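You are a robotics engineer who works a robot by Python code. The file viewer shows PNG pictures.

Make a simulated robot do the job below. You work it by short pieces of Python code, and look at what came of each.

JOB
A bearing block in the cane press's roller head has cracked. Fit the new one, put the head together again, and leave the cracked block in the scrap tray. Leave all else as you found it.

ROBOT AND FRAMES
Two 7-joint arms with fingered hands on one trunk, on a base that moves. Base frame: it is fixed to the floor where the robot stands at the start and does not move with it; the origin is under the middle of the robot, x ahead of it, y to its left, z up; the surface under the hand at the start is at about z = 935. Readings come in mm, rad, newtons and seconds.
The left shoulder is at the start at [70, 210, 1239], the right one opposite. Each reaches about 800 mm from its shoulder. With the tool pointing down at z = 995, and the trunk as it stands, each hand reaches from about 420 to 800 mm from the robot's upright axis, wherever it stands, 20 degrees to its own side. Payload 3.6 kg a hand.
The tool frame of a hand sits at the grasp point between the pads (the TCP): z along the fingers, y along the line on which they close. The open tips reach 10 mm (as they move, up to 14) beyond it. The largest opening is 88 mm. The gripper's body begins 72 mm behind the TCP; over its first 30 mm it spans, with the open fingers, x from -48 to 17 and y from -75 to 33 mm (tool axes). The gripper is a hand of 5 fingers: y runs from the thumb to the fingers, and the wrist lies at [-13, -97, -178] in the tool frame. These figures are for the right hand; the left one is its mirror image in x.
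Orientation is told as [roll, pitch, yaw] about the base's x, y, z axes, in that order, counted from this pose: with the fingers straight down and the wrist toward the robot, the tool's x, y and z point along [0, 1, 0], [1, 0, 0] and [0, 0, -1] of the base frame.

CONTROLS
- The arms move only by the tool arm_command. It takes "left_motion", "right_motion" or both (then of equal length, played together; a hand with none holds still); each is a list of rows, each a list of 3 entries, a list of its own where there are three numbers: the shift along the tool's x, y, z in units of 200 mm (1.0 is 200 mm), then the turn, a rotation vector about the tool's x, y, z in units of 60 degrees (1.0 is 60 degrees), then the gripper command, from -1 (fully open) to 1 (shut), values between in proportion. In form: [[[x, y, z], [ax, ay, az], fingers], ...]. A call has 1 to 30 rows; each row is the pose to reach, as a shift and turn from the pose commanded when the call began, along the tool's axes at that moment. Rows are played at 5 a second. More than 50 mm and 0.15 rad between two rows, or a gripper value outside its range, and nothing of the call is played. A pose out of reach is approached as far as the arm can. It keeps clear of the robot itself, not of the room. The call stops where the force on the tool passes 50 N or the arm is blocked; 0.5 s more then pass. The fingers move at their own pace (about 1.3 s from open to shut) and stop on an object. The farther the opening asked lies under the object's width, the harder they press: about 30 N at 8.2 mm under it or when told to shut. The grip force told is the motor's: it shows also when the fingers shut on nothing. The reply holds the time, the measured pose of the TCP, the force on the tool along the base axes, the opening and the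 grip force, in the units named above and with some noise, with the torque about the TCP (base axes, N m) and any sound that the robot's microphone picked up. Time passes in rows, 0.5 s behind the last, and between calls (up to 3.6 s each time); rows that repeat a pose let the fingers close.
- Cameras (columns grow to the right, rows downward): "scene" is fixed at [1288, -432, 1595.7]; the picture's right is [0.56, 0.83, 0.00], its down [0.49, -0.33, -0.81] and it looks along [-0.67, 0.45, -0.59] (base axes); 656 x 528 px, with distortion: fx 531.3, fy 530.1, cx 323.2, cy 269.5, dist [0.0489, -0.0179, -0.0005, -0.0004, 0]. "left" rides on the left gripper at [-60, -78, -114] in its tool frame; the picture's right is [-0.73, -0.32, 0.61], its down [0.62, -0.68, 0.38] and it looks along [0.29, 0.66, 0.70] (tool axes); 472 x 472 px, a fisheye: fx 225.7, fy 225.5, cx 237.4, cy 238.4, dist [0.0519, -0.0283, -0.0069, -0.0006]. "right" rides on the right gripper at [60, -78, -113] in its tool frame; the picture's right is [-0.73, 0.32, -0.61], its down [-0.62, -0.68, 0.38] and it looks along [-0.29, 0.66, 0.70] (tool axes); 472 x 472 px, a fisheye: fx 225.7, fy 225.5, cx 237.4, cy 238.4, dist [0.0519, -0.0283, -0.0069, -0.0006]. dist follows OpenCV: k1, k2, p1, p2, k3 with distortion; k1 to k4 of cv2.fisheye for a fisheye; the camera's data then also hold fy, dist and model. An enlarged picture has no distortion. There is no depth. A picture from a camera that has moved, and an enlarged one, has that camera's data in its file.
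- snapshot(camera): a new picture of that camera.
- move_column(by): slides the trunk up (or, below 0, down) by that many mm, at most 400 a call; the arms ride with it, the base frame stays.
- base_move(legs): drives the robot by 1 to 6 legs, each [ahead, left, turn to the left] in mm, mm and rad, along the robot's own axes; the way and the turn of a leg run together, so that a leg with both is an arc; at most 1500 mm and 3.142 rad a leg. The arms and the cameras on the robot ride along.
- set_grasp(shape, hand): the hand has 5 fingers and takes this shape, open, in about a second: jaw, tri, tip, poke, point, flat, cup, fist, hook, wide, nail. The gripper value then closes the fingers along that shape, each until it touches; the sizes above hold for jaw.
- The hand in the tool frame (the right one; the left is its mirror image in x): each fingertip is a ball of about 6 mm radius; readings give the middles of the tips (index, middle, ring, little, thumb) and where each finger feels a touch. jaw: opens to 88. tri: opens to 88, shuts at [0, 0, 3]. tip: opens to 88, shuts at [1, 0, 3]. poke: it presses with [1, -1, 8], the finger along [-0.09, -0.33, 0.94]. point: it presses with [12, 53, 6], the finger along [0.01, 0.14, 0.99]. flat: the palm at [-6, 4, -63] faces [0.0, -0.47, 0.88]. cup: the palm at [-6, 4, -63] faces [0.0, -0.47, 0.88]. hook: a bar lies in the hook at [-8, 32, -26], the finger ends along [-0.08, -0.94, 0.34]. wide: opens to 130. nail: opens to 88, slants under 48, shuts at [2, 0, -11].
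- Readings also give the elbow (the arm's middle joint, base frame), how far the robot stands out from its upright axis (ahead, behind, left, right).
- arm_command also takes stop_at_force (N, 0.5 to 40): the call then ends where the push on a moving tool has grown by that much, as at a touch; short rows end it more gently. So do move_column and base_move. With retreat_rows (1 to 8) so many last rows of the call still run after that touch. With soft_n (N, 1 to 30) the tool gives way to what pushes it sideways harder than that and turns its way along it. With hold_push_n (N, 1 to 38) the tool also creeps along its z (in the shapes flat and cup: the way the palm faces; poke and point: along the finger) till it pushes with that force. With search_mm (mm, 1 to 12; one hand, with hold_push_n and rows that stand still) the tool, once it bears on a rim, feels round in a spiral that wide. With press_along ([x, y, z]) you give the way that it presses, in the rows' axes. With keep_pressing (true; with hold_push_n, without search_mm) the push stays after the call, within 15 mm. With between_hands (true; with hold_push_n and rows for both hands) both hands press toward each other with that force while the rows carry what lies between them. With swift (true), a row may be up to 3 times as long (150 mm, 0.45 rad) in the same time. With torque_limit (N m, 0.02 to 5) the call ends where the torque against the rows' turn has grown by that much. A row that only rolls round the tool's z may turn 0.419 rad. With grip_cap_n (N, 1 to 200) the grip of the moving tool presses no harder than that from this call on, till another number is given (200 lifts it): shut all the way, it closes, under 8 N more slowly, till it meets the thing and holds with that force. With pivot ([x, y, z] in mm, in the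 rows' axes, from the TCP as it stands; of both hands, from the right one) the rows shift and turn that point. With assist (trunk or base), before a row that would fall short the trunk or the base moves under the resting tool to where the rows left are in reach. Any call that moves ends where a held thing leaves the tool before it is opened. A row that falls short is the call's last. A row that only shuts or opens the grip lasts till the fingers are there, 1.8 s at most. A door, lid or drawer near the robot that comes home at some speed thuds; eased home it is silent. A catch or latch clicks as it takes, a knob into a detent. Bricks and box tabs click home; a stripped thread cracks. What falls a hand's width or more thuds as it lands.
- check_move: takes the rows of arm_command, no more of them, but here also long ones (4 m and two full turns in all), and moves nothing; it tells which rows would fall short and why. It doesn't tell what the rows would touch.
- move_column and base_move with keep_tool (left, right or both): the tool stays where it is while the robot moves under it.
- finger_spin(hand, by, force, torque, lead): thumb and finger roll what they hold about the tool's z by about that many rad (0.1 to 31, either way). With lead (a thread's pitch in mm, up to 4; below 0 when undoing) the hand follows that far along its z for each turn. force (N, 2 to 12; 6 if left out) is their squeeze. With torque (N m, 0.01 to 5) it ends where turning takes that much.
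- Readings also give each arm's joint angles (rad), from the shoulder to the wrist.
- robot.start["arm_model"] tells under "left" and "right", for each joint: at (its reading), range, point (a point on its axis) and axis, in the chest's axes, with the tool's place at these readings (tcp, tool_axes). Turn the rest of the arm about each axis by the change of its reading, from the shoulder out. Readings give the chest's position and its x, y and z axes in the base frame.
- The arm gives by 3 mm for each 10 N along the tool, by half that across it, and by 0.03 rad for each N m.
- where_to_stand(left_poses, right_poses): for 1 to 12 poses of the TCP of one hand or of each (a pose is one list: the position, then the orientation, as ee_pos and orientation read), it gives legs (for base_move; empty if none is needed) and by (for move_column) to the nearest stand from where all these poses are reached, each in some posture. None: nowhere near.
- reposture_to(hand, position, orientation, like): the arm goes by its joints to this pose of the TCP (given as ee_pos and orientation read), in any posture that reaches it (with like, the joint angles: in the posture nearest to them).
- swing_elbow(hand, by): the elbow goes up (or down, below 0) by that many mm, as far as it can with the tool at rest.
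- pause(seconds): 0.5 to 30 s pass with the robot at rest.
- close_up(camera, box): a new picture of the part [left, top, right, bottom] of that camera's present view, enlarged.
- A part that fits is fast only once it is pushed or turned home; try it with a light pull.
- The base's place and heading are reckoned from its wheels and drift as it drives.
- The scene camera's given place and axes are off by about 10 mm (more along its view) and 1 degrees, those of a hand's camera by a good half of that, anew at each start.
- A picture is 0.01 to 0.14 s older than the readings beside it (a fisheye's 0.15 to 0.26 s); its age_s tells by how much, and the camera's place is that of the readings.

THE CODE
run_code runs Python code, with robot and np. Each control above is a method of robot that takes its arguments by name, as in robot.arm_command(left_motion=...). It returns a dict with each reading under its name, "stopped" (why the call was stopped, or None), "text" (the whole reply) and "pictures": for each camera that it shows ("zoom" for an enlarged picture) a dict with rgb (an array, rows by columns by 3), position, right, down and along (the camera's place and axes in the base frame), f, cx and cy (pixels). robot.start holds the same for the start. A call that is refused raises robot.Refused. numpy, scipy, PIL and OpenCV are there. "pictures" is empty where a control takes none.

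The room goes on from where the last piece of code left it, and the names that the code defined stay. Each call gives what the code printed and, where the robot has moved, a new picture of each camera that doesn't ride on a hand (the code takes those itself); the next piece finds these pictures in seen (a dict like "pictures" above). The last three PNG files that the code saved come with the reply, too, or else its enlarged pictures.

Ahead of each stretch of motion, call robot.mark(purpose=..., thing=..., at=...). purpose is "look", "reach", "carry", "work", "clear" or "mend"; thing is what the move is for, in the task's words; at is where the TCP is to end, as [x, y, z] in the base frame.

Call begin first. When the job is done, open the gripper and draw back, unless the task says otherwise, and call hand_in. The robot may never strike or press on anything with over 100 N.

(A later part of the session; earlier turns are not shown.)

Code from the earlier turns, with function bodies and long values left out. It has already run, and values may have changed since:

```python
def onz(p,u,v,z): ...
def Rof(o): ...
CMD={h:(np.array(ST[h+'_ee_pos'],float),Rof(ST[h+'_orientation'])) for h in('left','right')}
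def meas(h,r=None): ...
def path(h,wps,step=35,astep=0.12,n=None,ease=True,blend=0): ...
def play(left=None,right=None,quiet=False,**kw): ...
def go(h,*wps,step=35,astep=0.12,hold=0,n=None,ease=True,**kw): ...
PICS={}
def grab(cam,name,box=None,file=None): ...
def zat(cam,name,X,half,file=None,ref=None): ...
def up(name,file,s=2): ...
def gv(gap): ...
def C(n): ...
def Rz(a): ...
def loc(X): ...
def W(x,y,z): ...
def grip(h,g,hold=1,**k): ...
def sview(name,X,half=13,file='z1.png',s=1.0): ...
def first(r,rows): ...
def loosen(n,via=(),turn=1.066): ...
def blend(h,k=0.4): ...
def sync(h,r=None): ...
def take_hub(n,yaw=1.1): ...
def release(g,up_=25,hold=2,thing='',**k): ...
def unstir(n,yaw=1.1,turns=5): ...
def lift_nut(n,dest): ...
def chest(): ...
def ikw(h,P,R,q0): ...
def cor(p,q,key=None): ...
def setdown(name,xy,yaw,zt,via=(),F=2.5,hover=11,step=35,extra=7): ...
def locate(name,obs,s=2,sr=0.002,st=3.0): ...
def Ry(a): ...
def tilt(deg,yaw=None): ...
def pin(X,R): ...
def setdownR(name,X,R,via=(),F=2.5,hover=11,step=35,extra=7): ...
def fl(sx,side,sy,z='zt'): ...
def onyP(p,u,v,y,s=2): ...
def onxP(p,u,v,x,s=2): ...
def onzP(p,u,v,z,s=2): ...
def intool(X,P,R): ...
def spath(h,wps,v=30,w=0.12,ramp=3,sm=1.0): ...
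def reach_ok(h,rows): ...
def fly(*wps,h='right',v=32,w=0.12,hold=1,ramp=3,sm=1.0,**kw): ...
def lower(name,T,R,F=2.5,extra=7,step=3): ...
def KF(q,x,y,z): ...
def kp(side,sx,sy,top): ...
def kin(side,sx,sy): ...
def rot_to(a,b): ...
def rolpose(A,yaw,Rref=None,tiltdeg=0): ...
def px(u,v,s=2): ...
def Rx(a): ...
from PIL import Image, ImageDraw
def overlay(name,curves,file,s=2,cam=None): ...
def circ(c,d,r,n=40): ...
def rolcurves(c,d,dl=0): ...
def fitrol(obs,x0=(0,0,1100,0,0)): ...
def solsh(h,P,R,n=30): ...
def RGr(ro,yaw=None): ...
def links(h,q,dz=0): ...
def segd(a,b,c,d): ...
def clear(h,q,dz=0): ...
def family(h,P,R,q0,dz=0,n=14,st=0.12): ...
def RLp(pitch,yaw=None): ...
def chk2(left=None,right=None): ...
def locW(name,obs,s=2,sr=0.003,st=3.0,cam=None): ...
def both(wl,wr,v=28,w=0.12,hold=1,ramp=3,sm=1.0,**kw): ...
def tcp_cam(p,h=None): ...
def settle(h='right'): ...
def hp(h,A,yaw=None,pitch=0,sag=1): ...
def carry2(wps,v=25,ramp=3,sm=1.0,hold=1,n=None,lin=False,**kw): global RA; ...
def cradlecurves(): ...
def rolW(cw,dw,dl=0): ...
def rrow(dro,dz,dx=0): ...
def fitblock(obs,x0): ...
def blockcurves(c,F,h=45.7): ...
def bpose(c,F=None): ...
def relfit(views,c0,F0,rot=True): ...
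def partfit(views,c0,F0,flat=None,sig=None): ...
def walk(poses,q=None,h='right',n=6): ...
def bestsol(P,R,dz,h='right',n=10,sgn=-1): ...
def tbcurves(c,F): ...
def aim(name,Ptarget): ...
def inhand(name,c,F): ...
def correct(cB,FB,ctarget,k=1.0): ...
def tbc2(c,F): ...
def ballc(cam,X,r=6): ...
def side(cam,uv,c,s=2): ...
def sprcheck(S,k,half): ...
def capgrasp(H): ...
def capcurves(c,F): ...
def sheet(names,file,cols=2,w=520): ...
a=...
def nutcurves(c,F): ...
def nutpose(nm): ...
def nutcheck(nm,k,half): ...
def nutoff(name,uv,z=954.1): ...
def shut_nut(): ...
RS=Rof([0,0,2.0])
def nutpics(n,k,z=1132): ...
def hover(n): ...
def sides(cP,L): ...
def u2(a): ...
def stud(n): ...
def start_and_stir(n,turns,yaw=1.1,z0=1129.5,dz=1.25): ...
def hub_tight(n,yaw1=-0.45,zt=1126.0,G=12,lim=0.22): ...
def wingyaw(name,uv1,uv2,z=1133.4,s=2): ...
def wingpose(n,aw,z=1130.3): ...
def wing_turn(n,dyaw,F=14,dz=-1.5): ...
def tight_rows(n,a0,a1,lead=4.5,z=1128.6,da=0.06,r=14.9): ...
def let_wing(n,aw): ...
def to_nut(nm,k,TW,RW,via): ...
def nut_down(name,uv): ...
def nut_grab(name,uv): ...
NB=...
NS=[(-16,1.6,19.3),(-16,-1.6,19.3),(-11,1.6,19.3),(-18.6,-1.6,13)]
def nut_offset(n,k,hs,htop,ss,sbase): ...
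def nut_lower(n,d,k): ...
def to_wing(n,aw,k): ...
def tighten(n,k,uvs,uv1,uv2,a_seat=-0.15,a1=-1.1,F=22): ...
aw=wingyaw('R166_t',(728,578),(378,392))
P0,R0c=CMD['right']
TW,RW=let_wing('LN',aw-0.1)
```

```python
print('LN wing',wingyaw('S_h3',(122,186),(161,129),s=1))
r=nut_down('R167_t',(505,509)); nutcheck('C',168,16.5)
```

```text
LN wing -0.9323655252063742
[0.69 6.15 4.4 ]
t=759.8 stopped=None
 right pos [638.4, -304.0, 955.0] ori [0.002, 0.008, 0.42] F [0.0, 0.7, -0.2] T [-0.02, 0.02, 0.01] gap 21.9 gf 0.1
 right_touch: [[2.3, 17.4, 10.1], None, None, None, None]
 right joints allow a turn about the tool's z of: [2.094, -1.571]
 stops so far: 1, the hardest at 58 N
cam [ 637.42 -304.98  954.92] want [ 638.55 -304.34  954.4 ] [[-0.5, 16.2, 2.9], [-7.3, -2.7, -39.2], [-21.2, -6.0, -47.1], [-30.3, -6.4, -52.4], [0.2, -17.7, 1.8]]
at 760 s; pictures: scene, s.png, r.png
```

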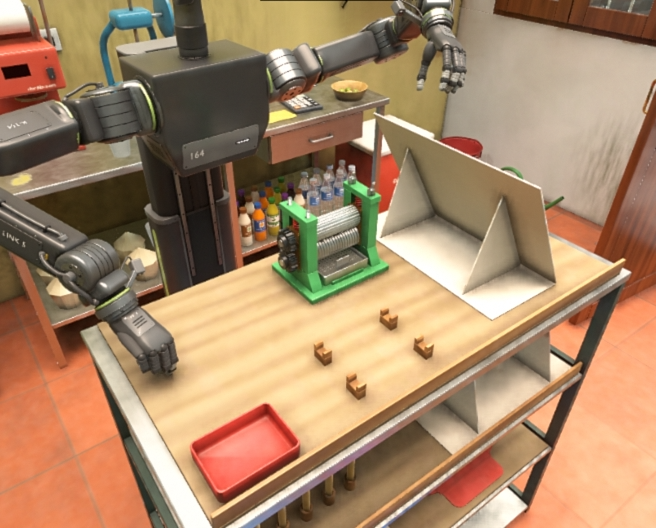

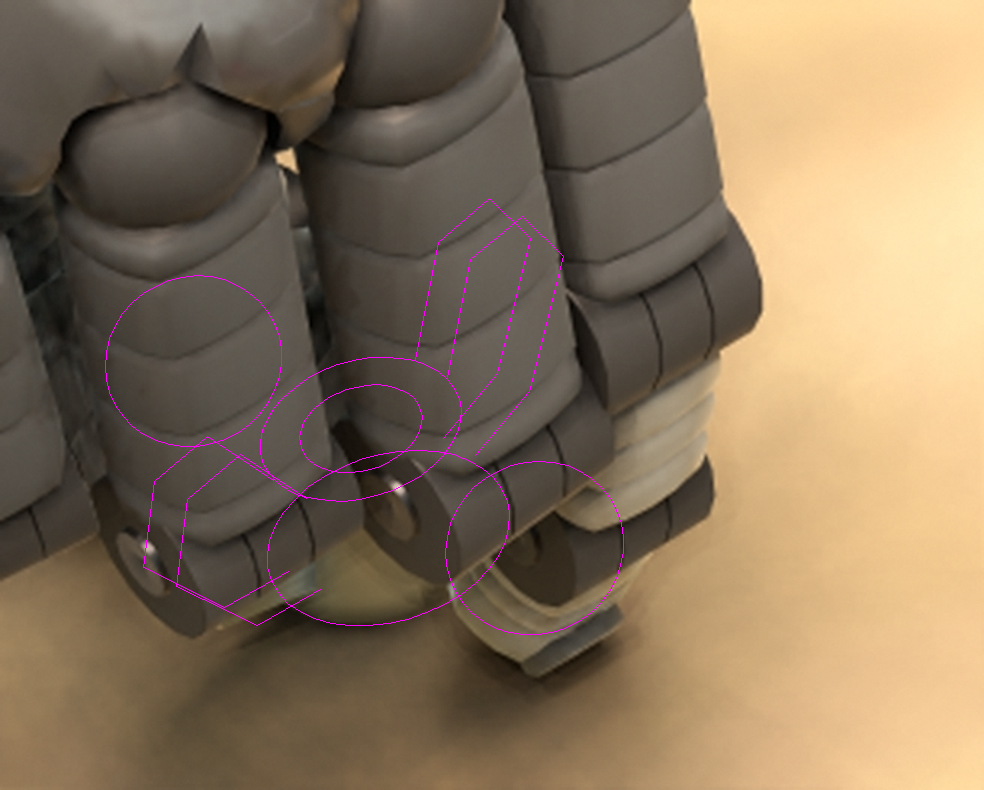

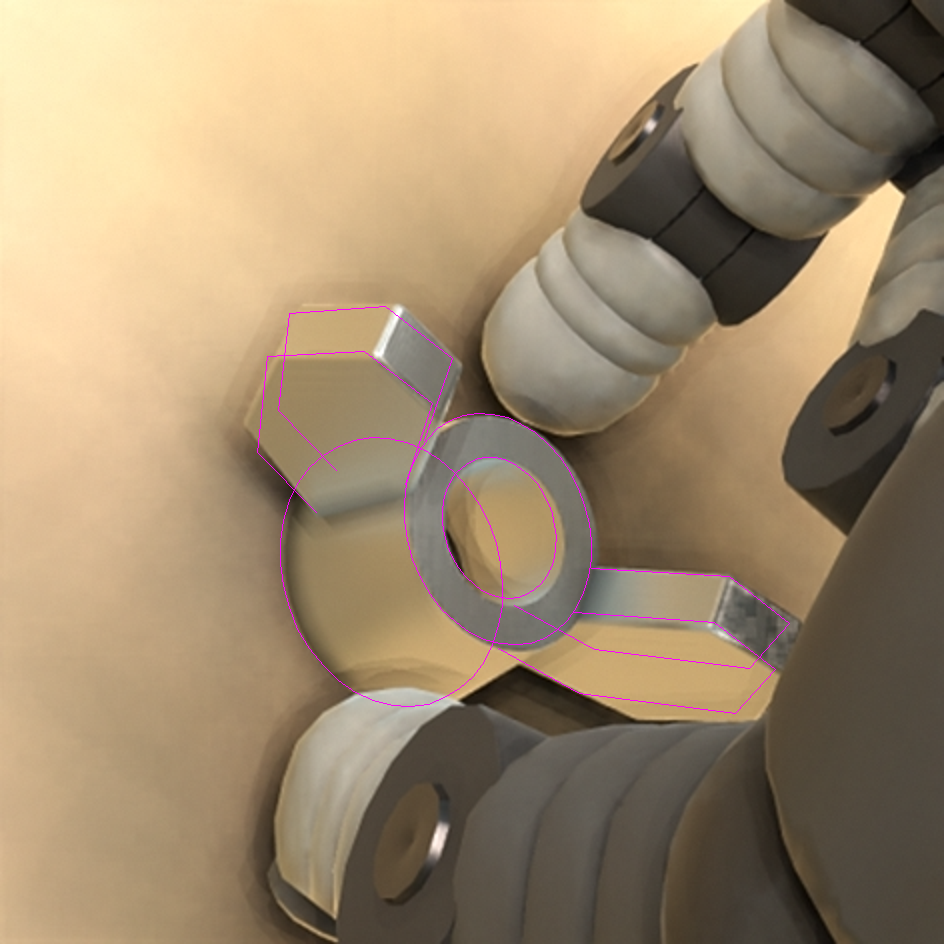

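```python
P0,R0c=nut_grab('R168_t',(503,531))
Pt=np.r_[nutpose('C')[0][:2],953.9]; print(Pt-P0); CMD['right']=(Pt,R0c); P0=Pt
TH=hover('RF')+[0,0,0.5]
robot.mark(purpose='carry',thing='wing nut',at=(TH-[0,0,12]).tolist())
r=fly((P0+[0,0,45],R0c),(np.array([625,-170,1100.]),Rof([0,0,1.1])),(TH+[5,-70,28],Rof([0,0,1.75])),(TH+[1,-12,20],RS),(TH,RS),v=30,w=0.13,hold=2,grip_cap_n=4.5)
nutpics('RF',169)
```

```text
[ 0.21 -0.76 -0.59]
t=761.3 stopped=None
 right pos [637.6, -303.9, 955.4] ori [0.004, 0.008, 0.42] F [-1.0, -0.3, 1.7] T [-0.01, -0.01, -0.01] gap 11.4 gf 4.6
 left_mean force: [-0.14, 0.0, 0.42]
 right_mean force: [-0.05, 0.04, 0.32]
 right_touch: [[2.4, 7.8, 4.6], None, None, None, [0.6, -7.8, 3.5]]
 right joints allow a turn about the tool's z of: [2.094, -1.571]
 stops so far: 1, the hardest at 58 N
[[1.1, 11.3, 2.8], [-7.3, -1.5, -47.0], [-19.9, -4.3, -52.8], [-30.6, -5.8, -56.9], [-0.2, -11.7, 1.4]] [1.883, 1.382, -2.227, 1.89, 1.333, -0.597, 0.291]
[-3.93 -2.69  0.26]
t=766.1 stopped=None
 right pos [597.3, 19.4, 1143.8] ori [0.007, 0.002, 1.997] F [0.9, -0.2, -0.6] T [-0.02, -0.01, -0.06] gap 11.4 gf 4.0
 left_mean force: [-0.17, -0.15, 0.19]
 right_mean force: [-0.13, 0.22, -0.4]
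 right_touch: [[2.2, 7.1, 3.9], None, None, None, [2.0, -6.6, 3.3]]
 right joints allow a turn about the tool's z of: [3.142, -0.349]
 stops so far: 1, the hardest at 58 N
at 766 s; pictures: scene, r.png, s.png, l.png
```

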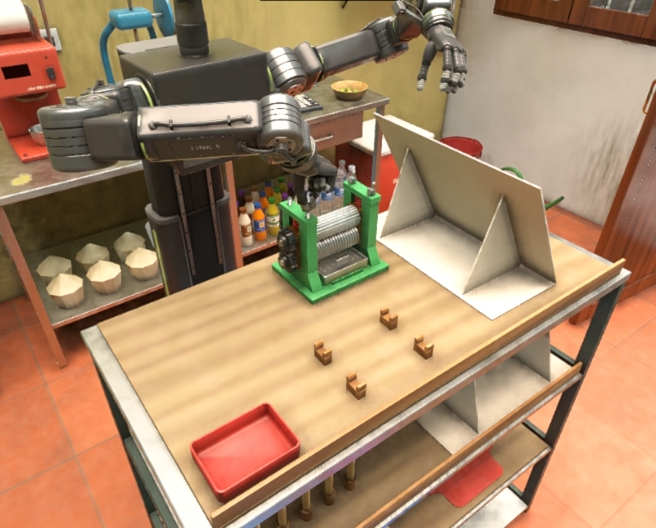

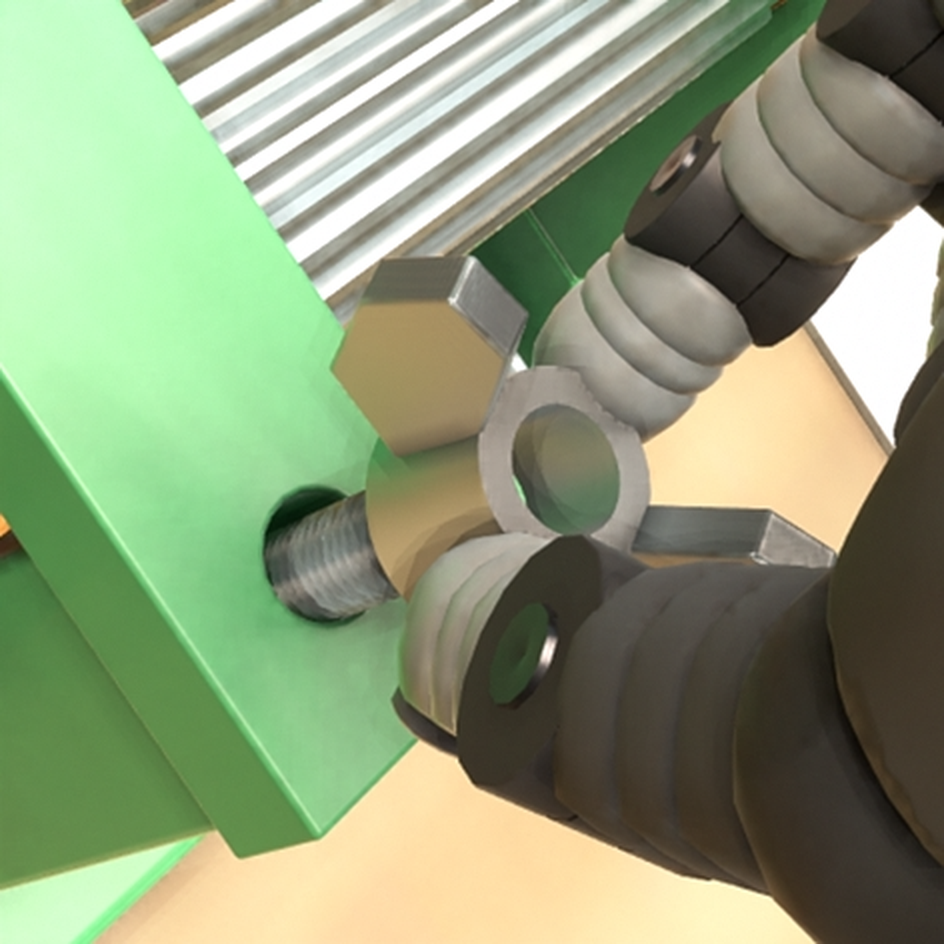

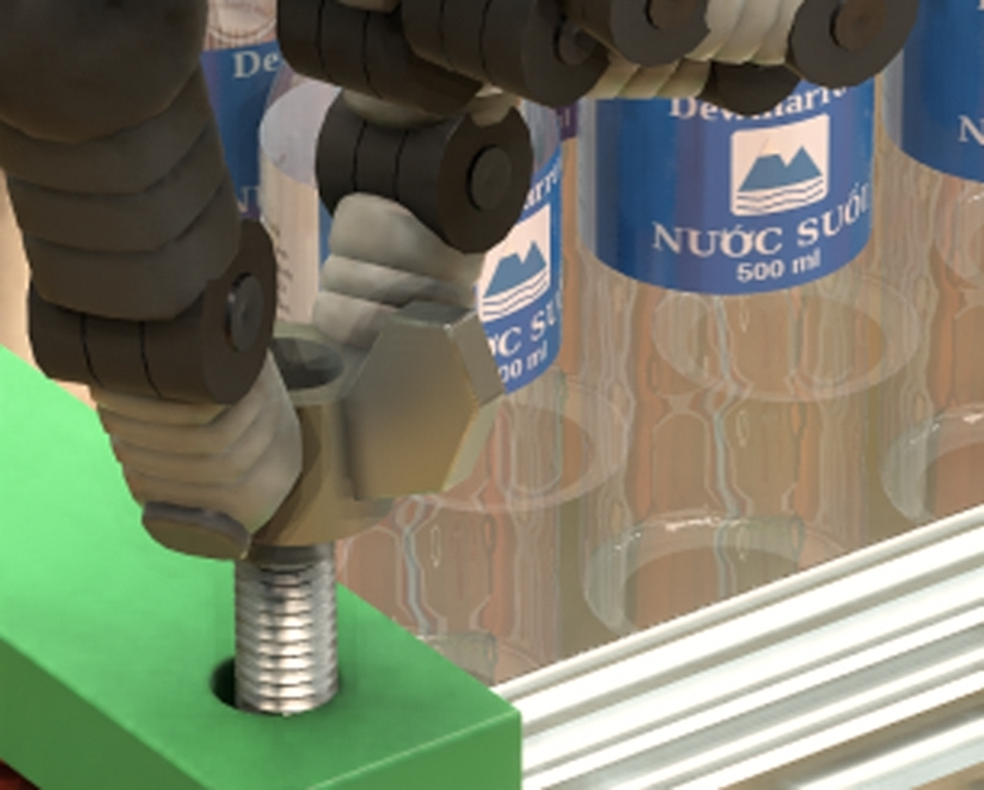

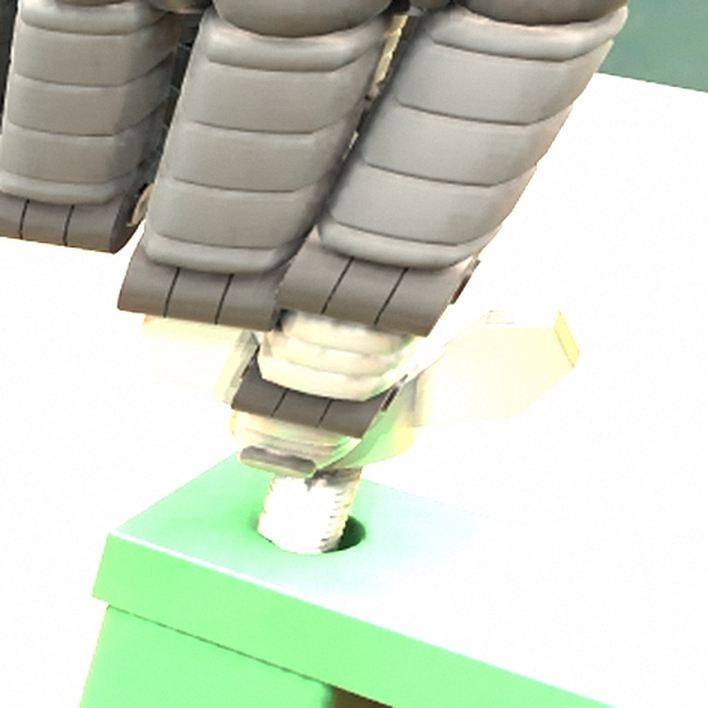

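```python
cP=W(30,-75.1,1128.6)
c,F=partfit([(C('R169_t'),2,list(zip(NB,[(449,302),(471,256),(509,356),(527,315),(362,301),(383,258),(566,469),(755,555),(772,510)]))),(C('S_n169'),1.5,list(zip(NS,[(447,327),(475,313),(392,317),(504,394)])))],cP+[0,0,3],Rz(2+np.pi/2),sig=[1.5,0.2]); print(loc(c))
d=nut_offset('RF',169,[(335,503),(375,607)],(566,469),[(235,640),(337,640)],(393,505))
sides(cP,[('L169_t',1.5,[('stud',(262,510)),('stud',(352,505)),('base',(415,425)),('base',(230,425))])])
```

```text
c [ 594.4   17.9 1131.8] yaw -2.734 F [[-0.92, 0.39, 0.04], [-0.4, -0.92, -0.02], [0.03, -0.03, 1.0]] rms 1.55 shifts [array([-0.5, -0.3,  0.6]), array([ 0.,  0., -0.])]
[  28.5  -74.6 1131.8]
offset [ 0.12 -0.23] 0.17571306800594583 -0.1298068097369771
L169_t stud -3.02 [-0.9  -0.44] 1114.9
L169_t stud 4.78 [-0.91 -0.42] 1117.5
L169_t base 7.68 [-0.91 -0.41] 1130.9
L169_t base -8.35 [-0.89 -0.45] 1128.0
at 766 s; pictures: none, as the robot has not moved
```

```python
nut_lower('RF',np.array([0.0,0.1,0]),170)
```

```text
t=769.0 stopped=stopped in row 12 (right hand): the force on the tool changed by as much as was asked; the commanded pose now lies on the row's line, as far along as the tool got
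 right pos [594.8, 18.4, 1131.6] ori [0.007, 0.002, 1.997] F [-0.1, -0.2, 1.1] T [0.02, 0.02, 0.0] gap 9.7 gf 4.8
 right_touch: [[1.3, 7.3, 4.0], None, None, None, [1.4, -7.0, 2.0]]
 right joints allow a turn about the tool's z of: [3.316, -0.349]
 stops so far: 1, the hardest at 58 N
 stopped in row 12 (right hand): the force on the tool changed by as much as was asked; the commanded pose now lies on the row's line, as far along as the tool got
[ 596.36   17.51 1131.  ]
at 769 s; pictures: scene, r.png, s.png, l.png
```

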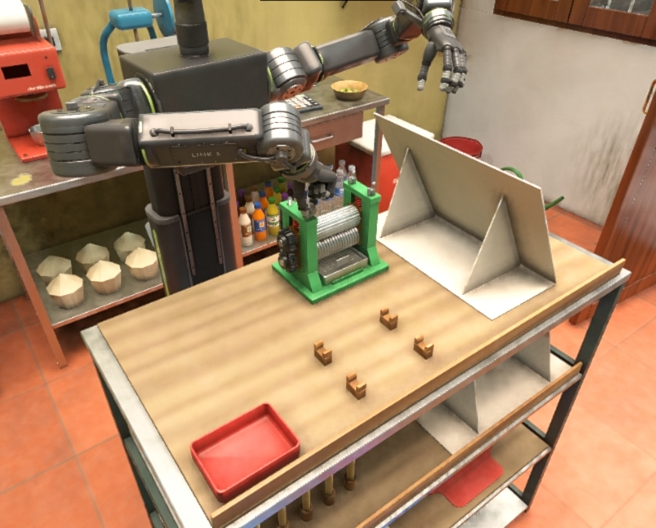

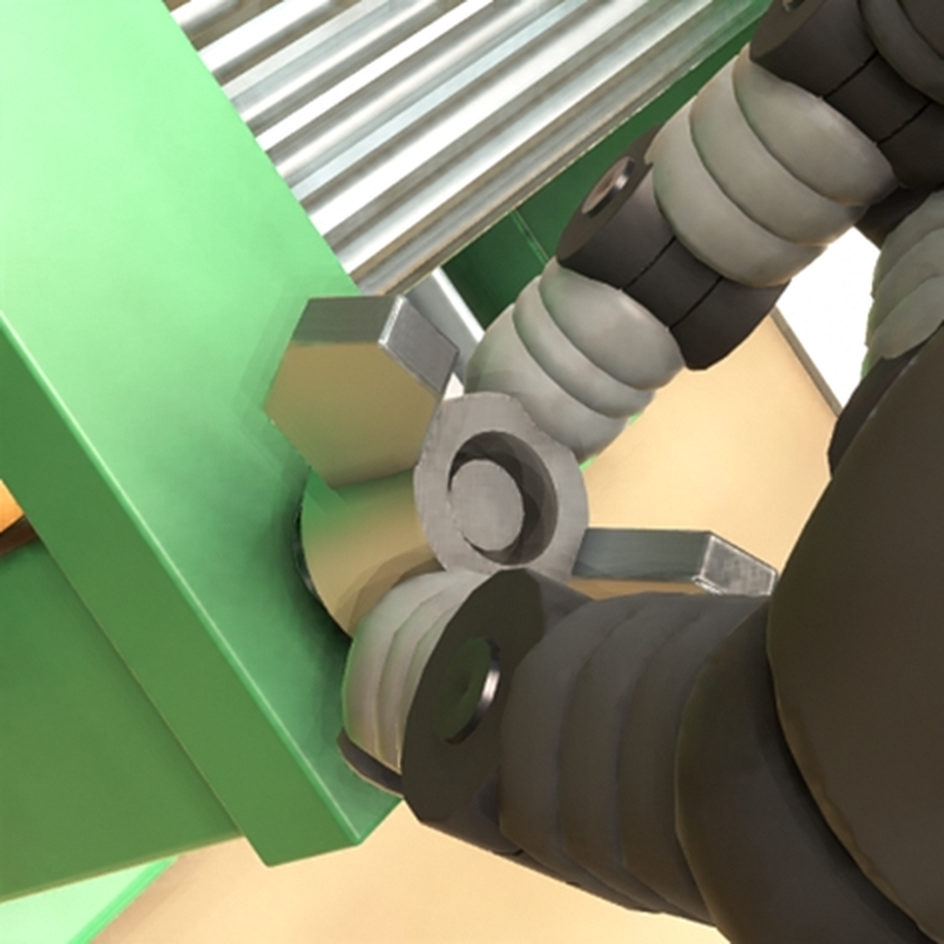

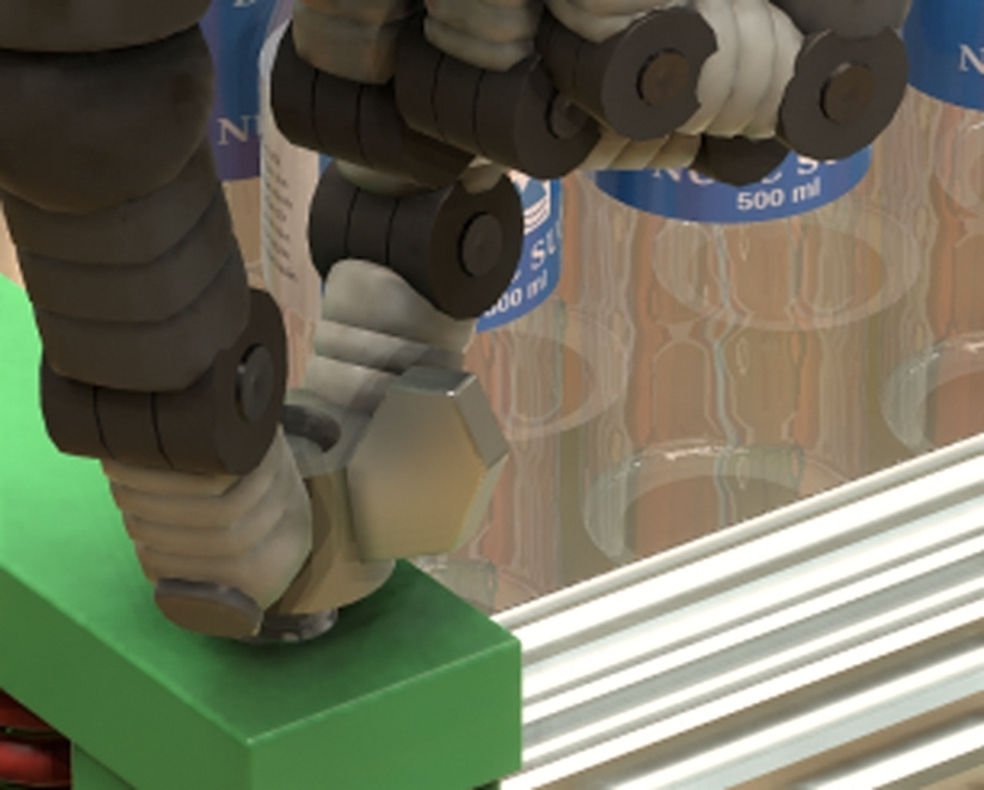

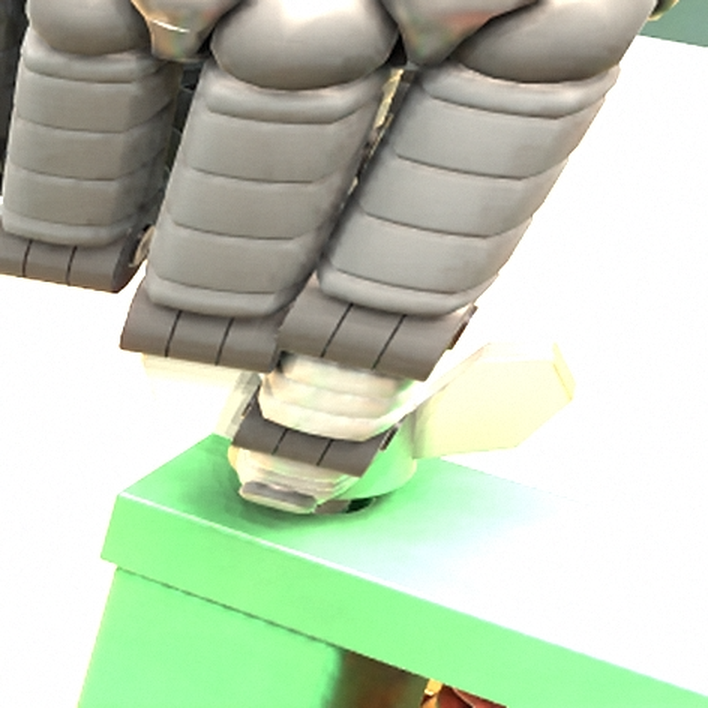

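```python
aS,zS=start_and_stir('RF',4.0,z0=1129.0,dz=1.2)
nutpics('RF',171,1124)
```

```text
t=771.1 stopped=None
 right pos [597.4, 16.7, 1129.7] ori [0.012, 0.0, 1.098] F [2.1, -2.1, 0.2] T [-0.02, 0.02, 0.05] gap 10.9 gf 4.3
 right_touch: [[-0.4, 7.3, 4.3], None, None, None, [-0.6, -6.8, 3.3]]
 right joints allow a turn about the tool's z of: [2.443, -1.222]
 stops so far: 1, the hardest at 58 N
[[0.7, 10.1, 2.2], [-7.3, -1.5, -47.0], [-19.9, -4.3, -52.8], [-30.6, -5.8, -56.9], [-1.5, -11.0, 1.7]]
t=782.6 stopped=None
 right pos [595.0, -9.2, 1128.2] ori [0.002, 0.003, 1.108] F [-1.6, 4.5, -1.5] T [-0.01, 0.06, 0.12] gap 60.6 gf 0.0
 right_touch: [[-0.8, 36.4, -0.7], None, None, None, None]
 right joints allow a turn about the tool's z of: [2.443, -1.222]
 stops so far: 1, the hardest at 58 N
51 [[0.8, 40.7, 3.6], [-6.7, -2.3, -40.2], [-21.0, -5.8, -46.9], [-30.8, -7.0, -52.2], [-0.5, -35.3, 2.1]]
at 783 s; pictures: scene, r.png, s.png, l.png
```

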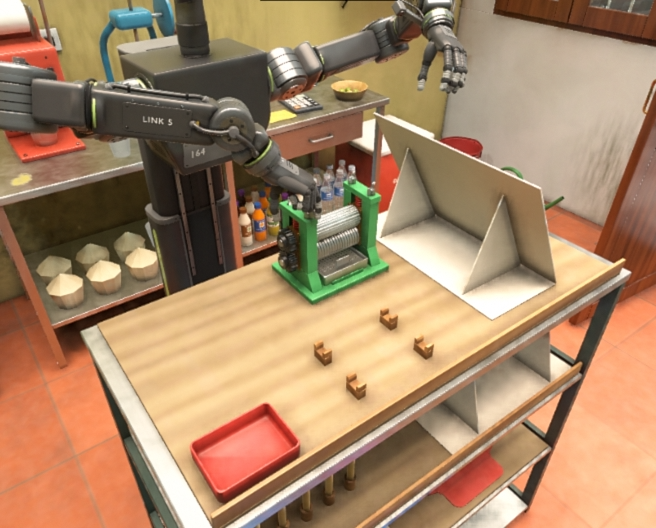

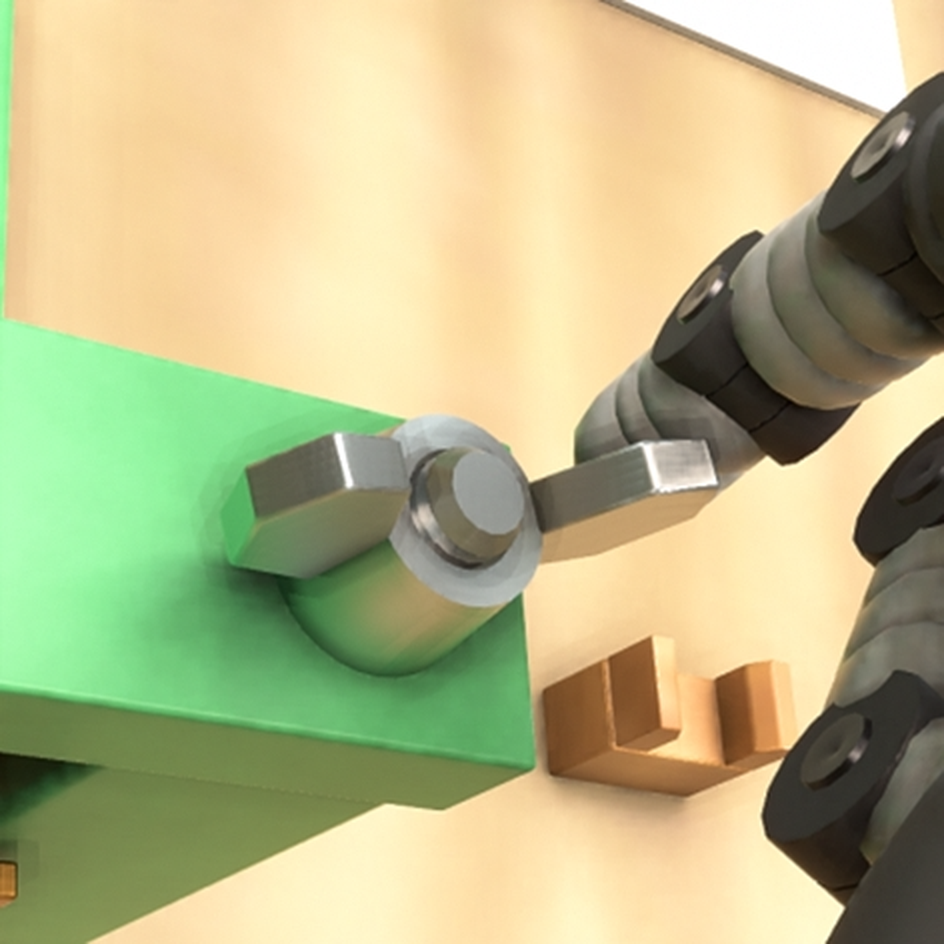

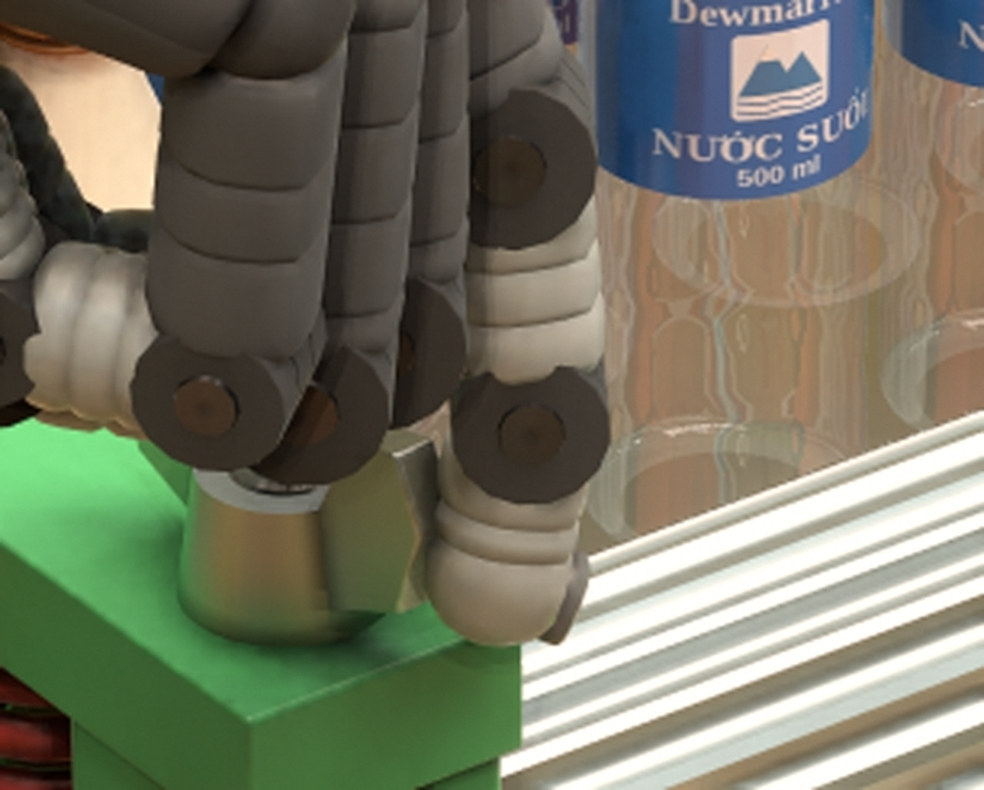

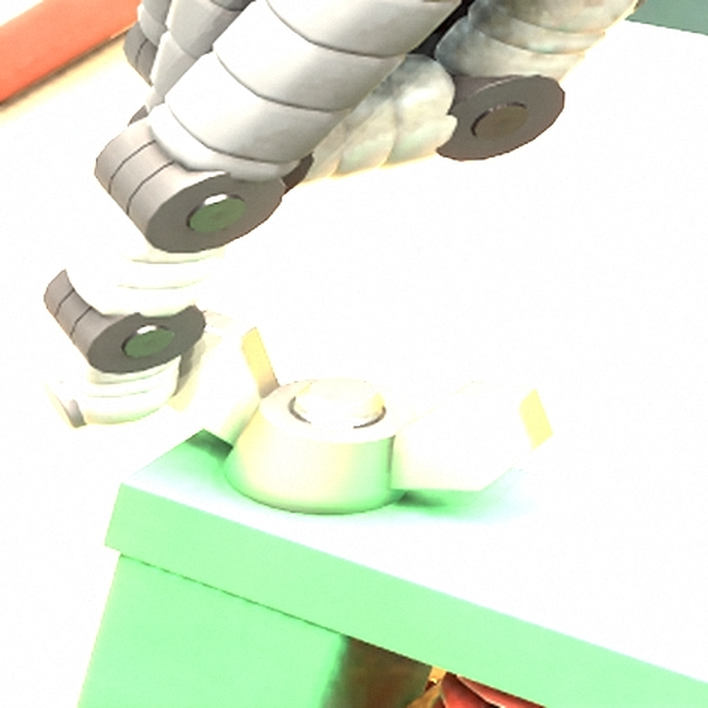

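```python
aw=wingyaw('R171_t',(681,464),(375,462)); print(aw)
to_wing('RF',aw-0.05,172)
```

```text
0.24753554193125957
t=785.1 stopped=None
 right pos [608.9, 18.5, 1128.7] ori [-0.002, 0.001, 1.766] F [0.4, -0.1, 0.1] T [0.0, -0.02, 0.0] gap 17.9 gf 0.0
 right joints allow a turn about the tool's z of: [2.967, -0.524]
 stops so far: 1, the hardest at 58 N
[[0.0, 15.8, 3.1], [-6.6, -3.1, -38.1], [-21.3, -6.7, -46.6], [-30.8, -7.0, -52.2], [0.8, -14.7, 3.0]] [ 610.27   20.31 1128.4 ] [ 608.17   17.3  1127.45]
at 785 s; pictures: scene, r.png, s.png, l.png
```

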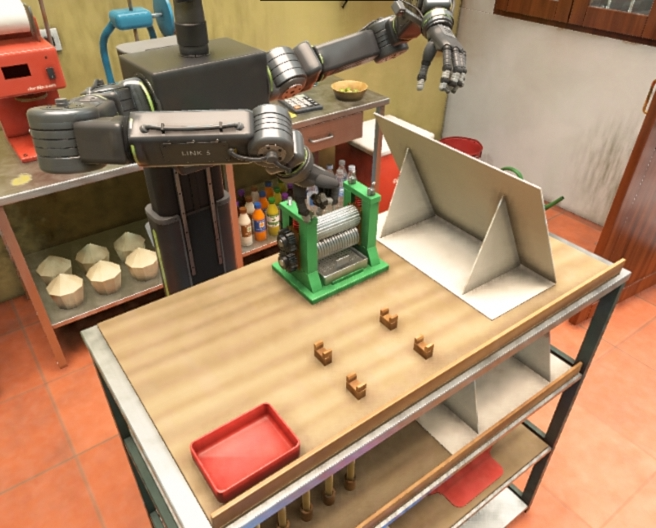

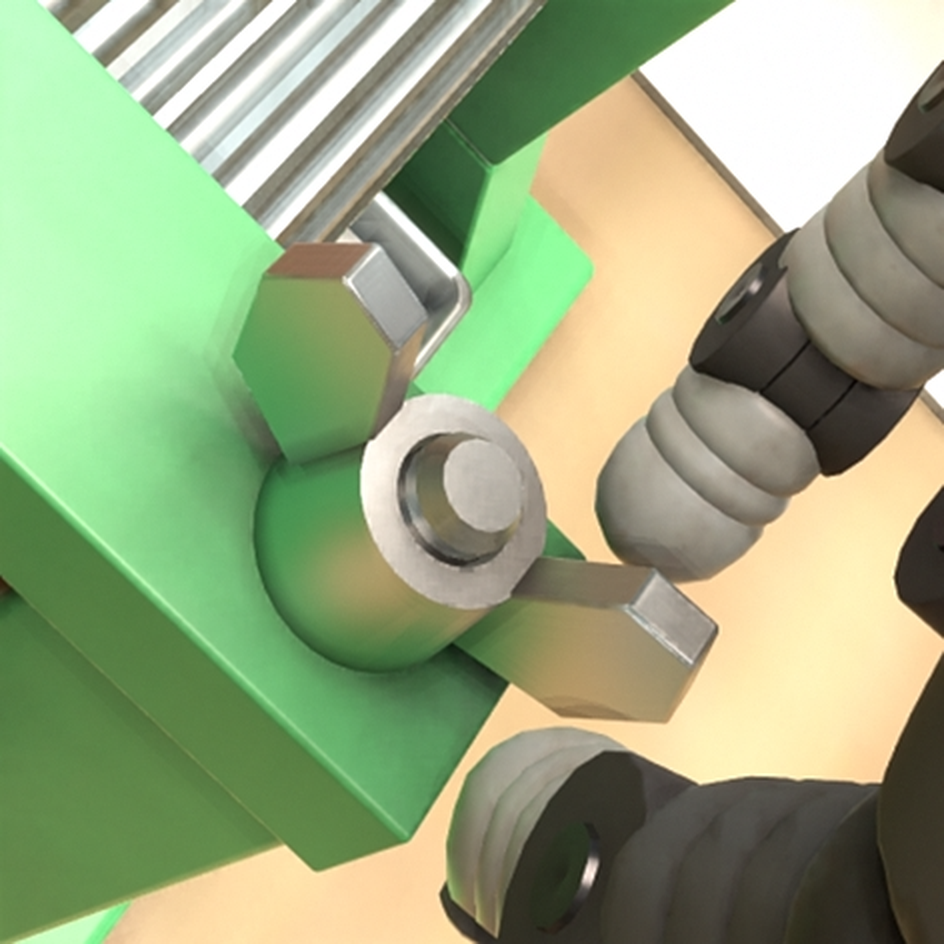

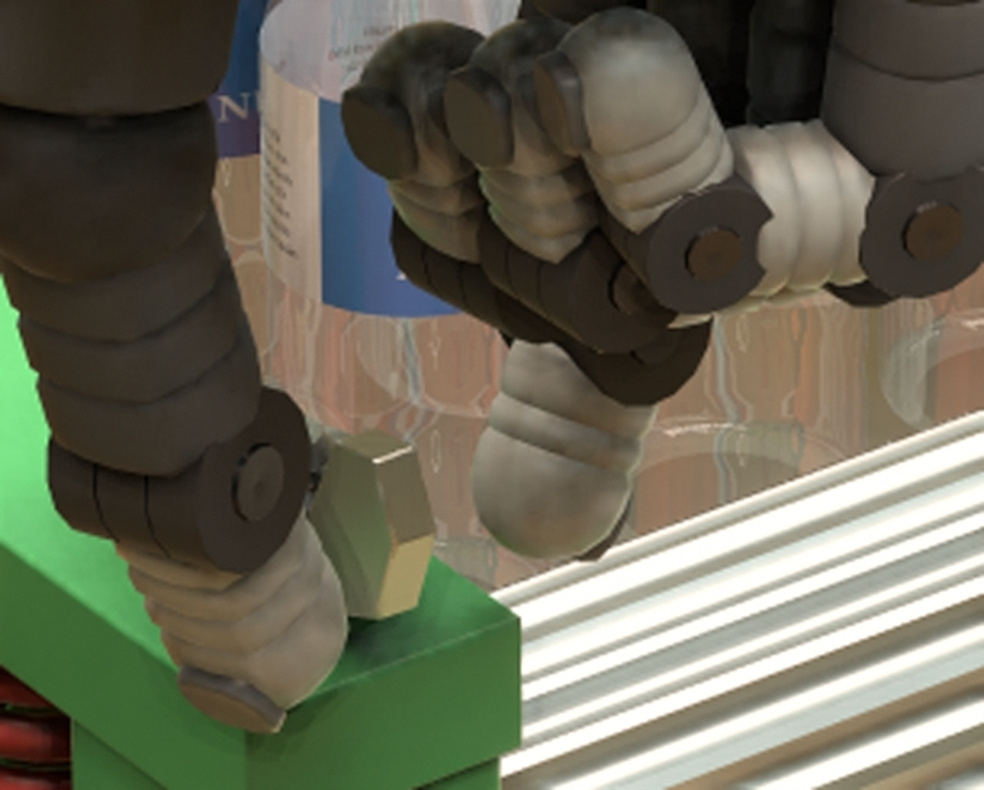

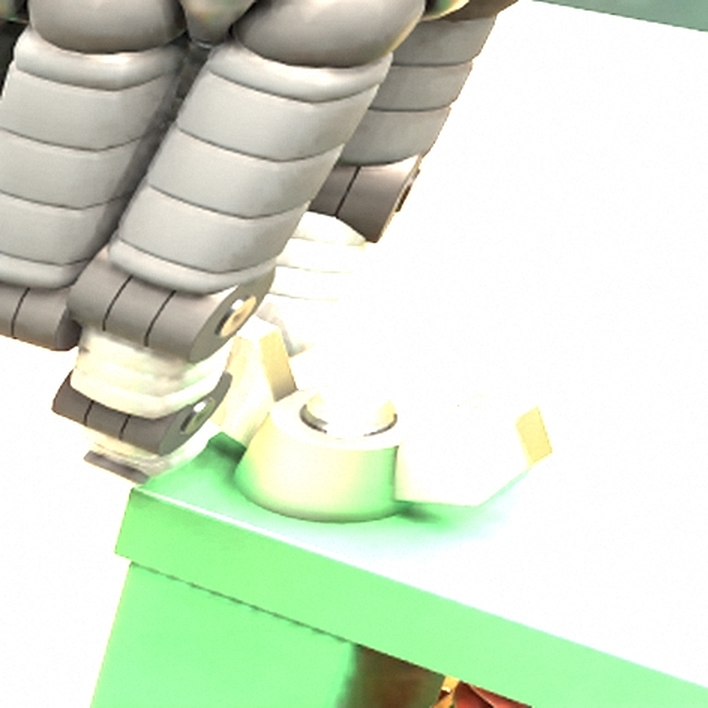

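```python
def tighten(n,k,uvs,uv1,uv2,a_seat=-0.15,a1=-1.55,Lm=4.3,F=23):
    nm='R%d_t'%k; aw=wingyaw(nm,uv1,uv2); Pc,Rc=tcp_cam(PICS[nm]); X=onz(C(nm),*px(*uvs),1128.6); s=stud(n)
    P0,R0c=CMD['right']; Pt=np.r_[(Pc-(X-s))[:2],P0[2]]; print('wing',aw,'book',Pt-P0); CMD['right']=(Pt,R0c)
    TW,RW=wingpose(n,aw,P0[2]-0.0)
    rows=[(p,R,g_) for (p,R,_),g_ in zip(path('right',[(TW,RW)],n=3,ease=False),(gv(15),gv(10),gv(4)))]
    r=play(right=rows+[(TW,RW,1),(TW,RW,1)],grip_cap_n=25,quiet=True); print(r['right_fingertips'],r['right_finger_gap'])
    rows=[]
    for a in np.linspace(aw,a1,int(np.ceil((aw-a1)/0.085))+1)[1:]:
        L=1.2+Lm*min(1,2*max(0,(a_seat-a)/(a_seat-a1)))
        rows.append((s+[0,0,TW[2]]+14.9*u2(a)+L*u2(a-np.pi/2),Rof([0,0,a+np.pi/2]),1))
    assert 'every row' in first(None,rows)
    r=play(right=rows,stop_at_force=F); print(r['right_fingertips']); nutpics(n,k+1,1124); return r
r=tighten('RF',172,(484,485),(672,616),(384,297),a_seat=0.0)
```

```text
wing -0.008928417520848513 book [-0.06 -1.88  0.  ]
[[1.9, 5.1, 1.4], [-7.0, -2.3, -47.3], [-20.9, -5.8, -53.0], [-30.0, -5.8, -57.9], [0.6, -4.6, 1.3]] 7.9
t=791.1 stopped=None
 right pos [595.3, 5.3, 1128.2] ori [0.007, -0.005, 0.026] F [16.5, 9.5, -0.2] T [0.04, -0.11, 0.08] gap 8.0 gf 25.0
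 right_touch: [[1.3, 8.2, 3.4], None, None, None, [-0.7, 4.9, -1.8]]
 right joints allow a turn about the tool's z of: [1.396, -2.443]
 stops so far: 1, the hardest at 58 N
[[3.6, 9.6, 3.0], [-7.3, -1.4, -49.4], [-20.9, -2.4, -55.6], [-30.7, -4.0, -60.9], [-2.9, 1.6, -2.0]]
at 791 s; pictures: scene, r.png, s.png, l.png
```

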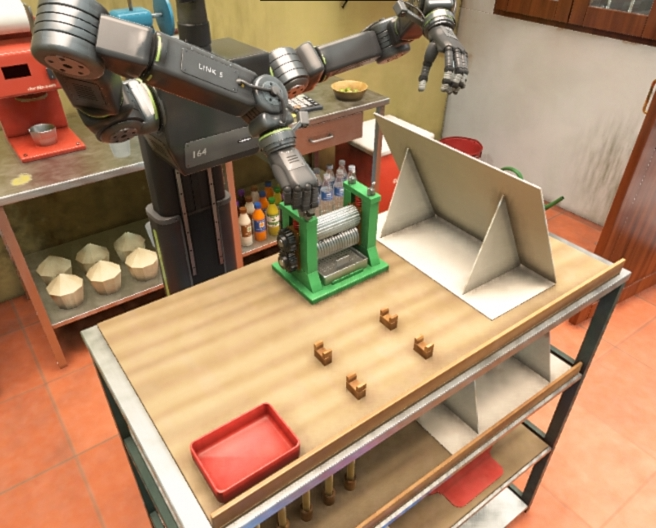

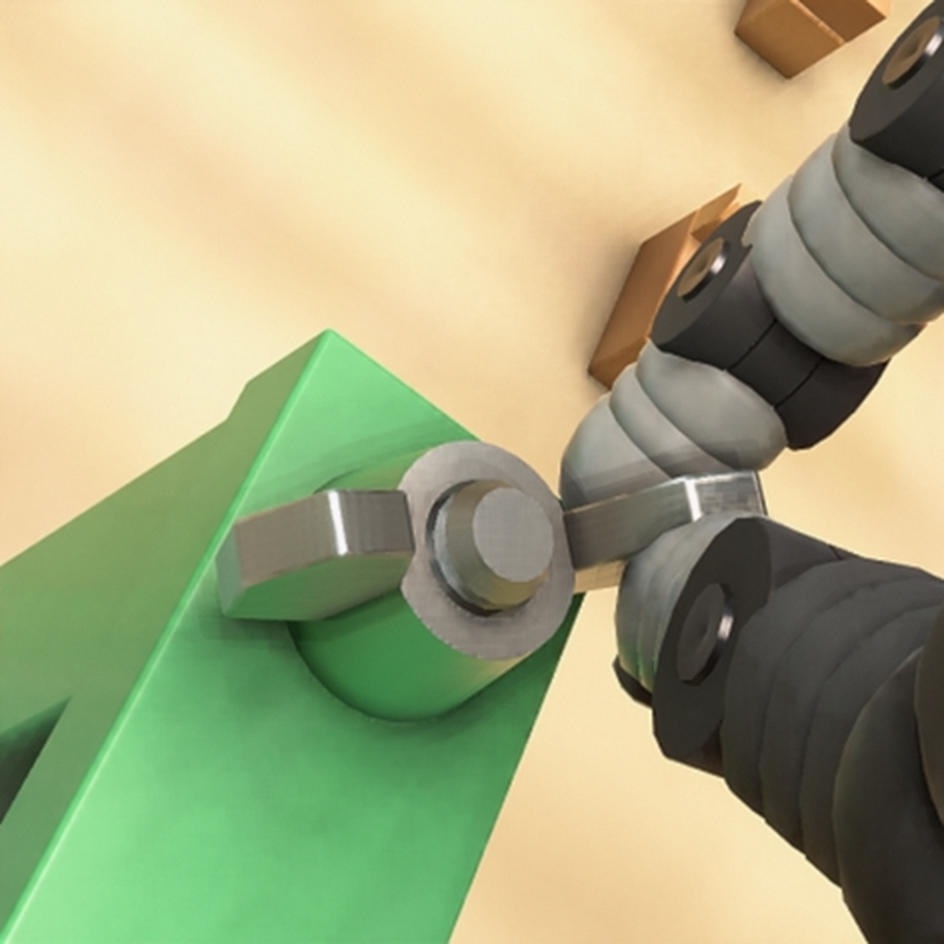

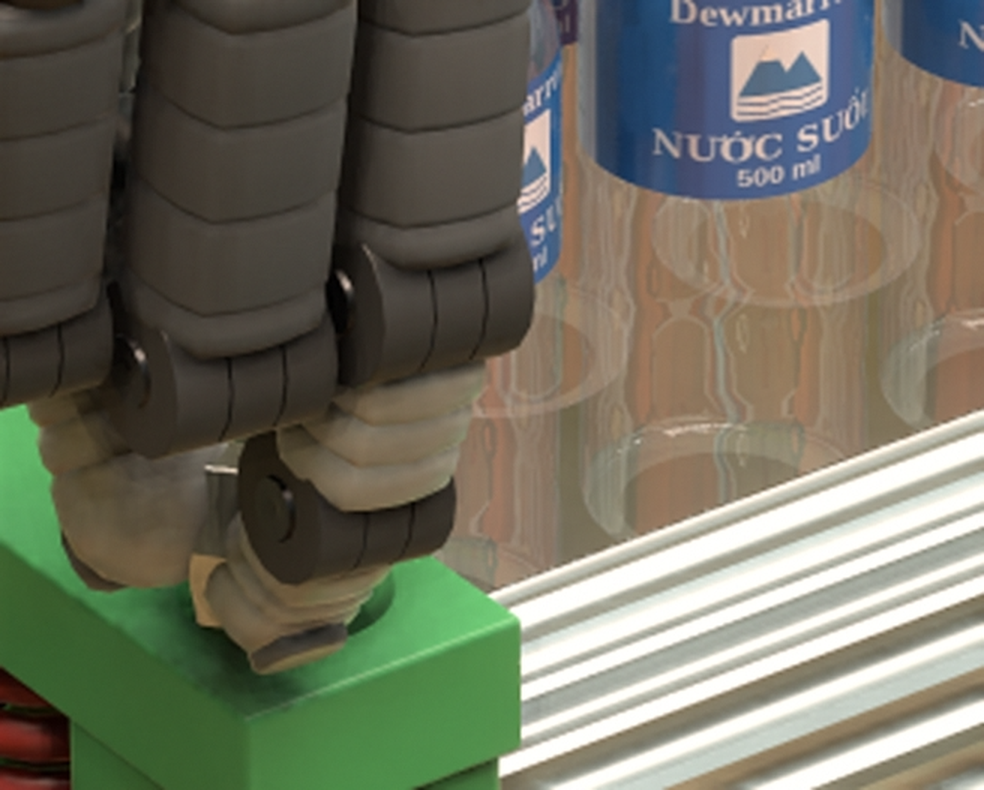

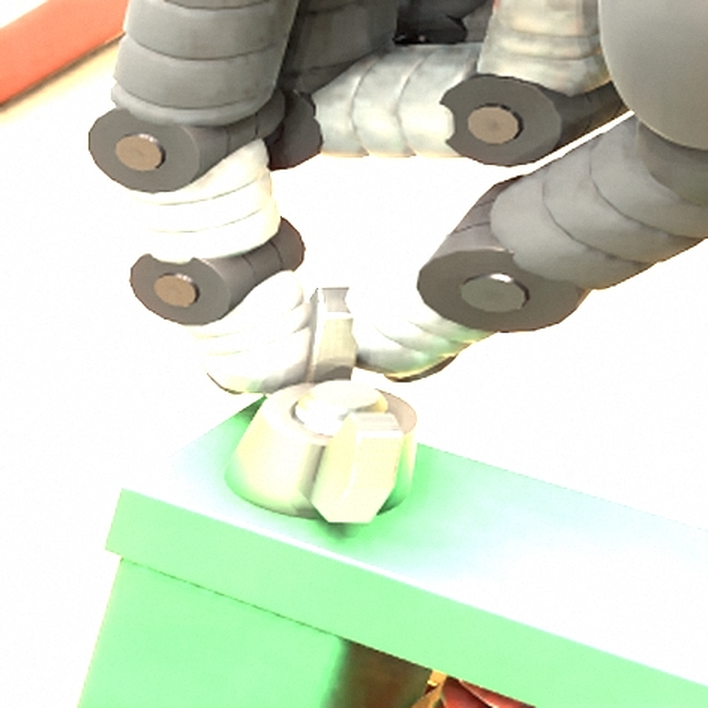

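```python
aw=wingyaw('R173_t',(725,497),(374,522)); print(aw)
TW,RW=let_wing('RF',aw)
P0,R0c=CMD['right']
r=go('right',(P0+[0,0,38],R0c,gv(30)),step=13,ease=False); 
print(meas('right')[0],tcp_cam(robot.snapshot(camera='right')['pictures']['right'])[0],CMD['right'][0])
sync('right'); settle('right')
grab('scene','S_room'); up('S_room','s.png',2)
grab('left','L174'); a=PICS['L174']['rgb']/255.; Image.fromarray((255*a**3).astype(np.uint8)).resize((1180,1180),Image.BICUBIC).save('l.png')
grab('right','R174'); up('R174','r.png',2)
print(r['text'])
```

```text
-0.8656742987900414
Traceback (most recent call last):
  File "code276", line 3, in <module>
    TW,RW=let_wing('RF',aw)
          ~~~~~~~~^^^^^^^^^
  File "code258", line 8, in let_wing
    play(right=rows,grip_cap_n=25,quiet=True); return TW,RW
    ~~~~^^^^^^^^^^^^^^^^^^^^^^^^^^^^^^^^^^^^^
  File "code10", line 40, in play
    r=upd(robot.arm_command(**a,**kw))
          ~~~~~~~~~~~~~~~~~^^^^^^^^^^
Refused: row 1 steps farther than a row can; nothing moved
at 791 s; pictures: scene
```

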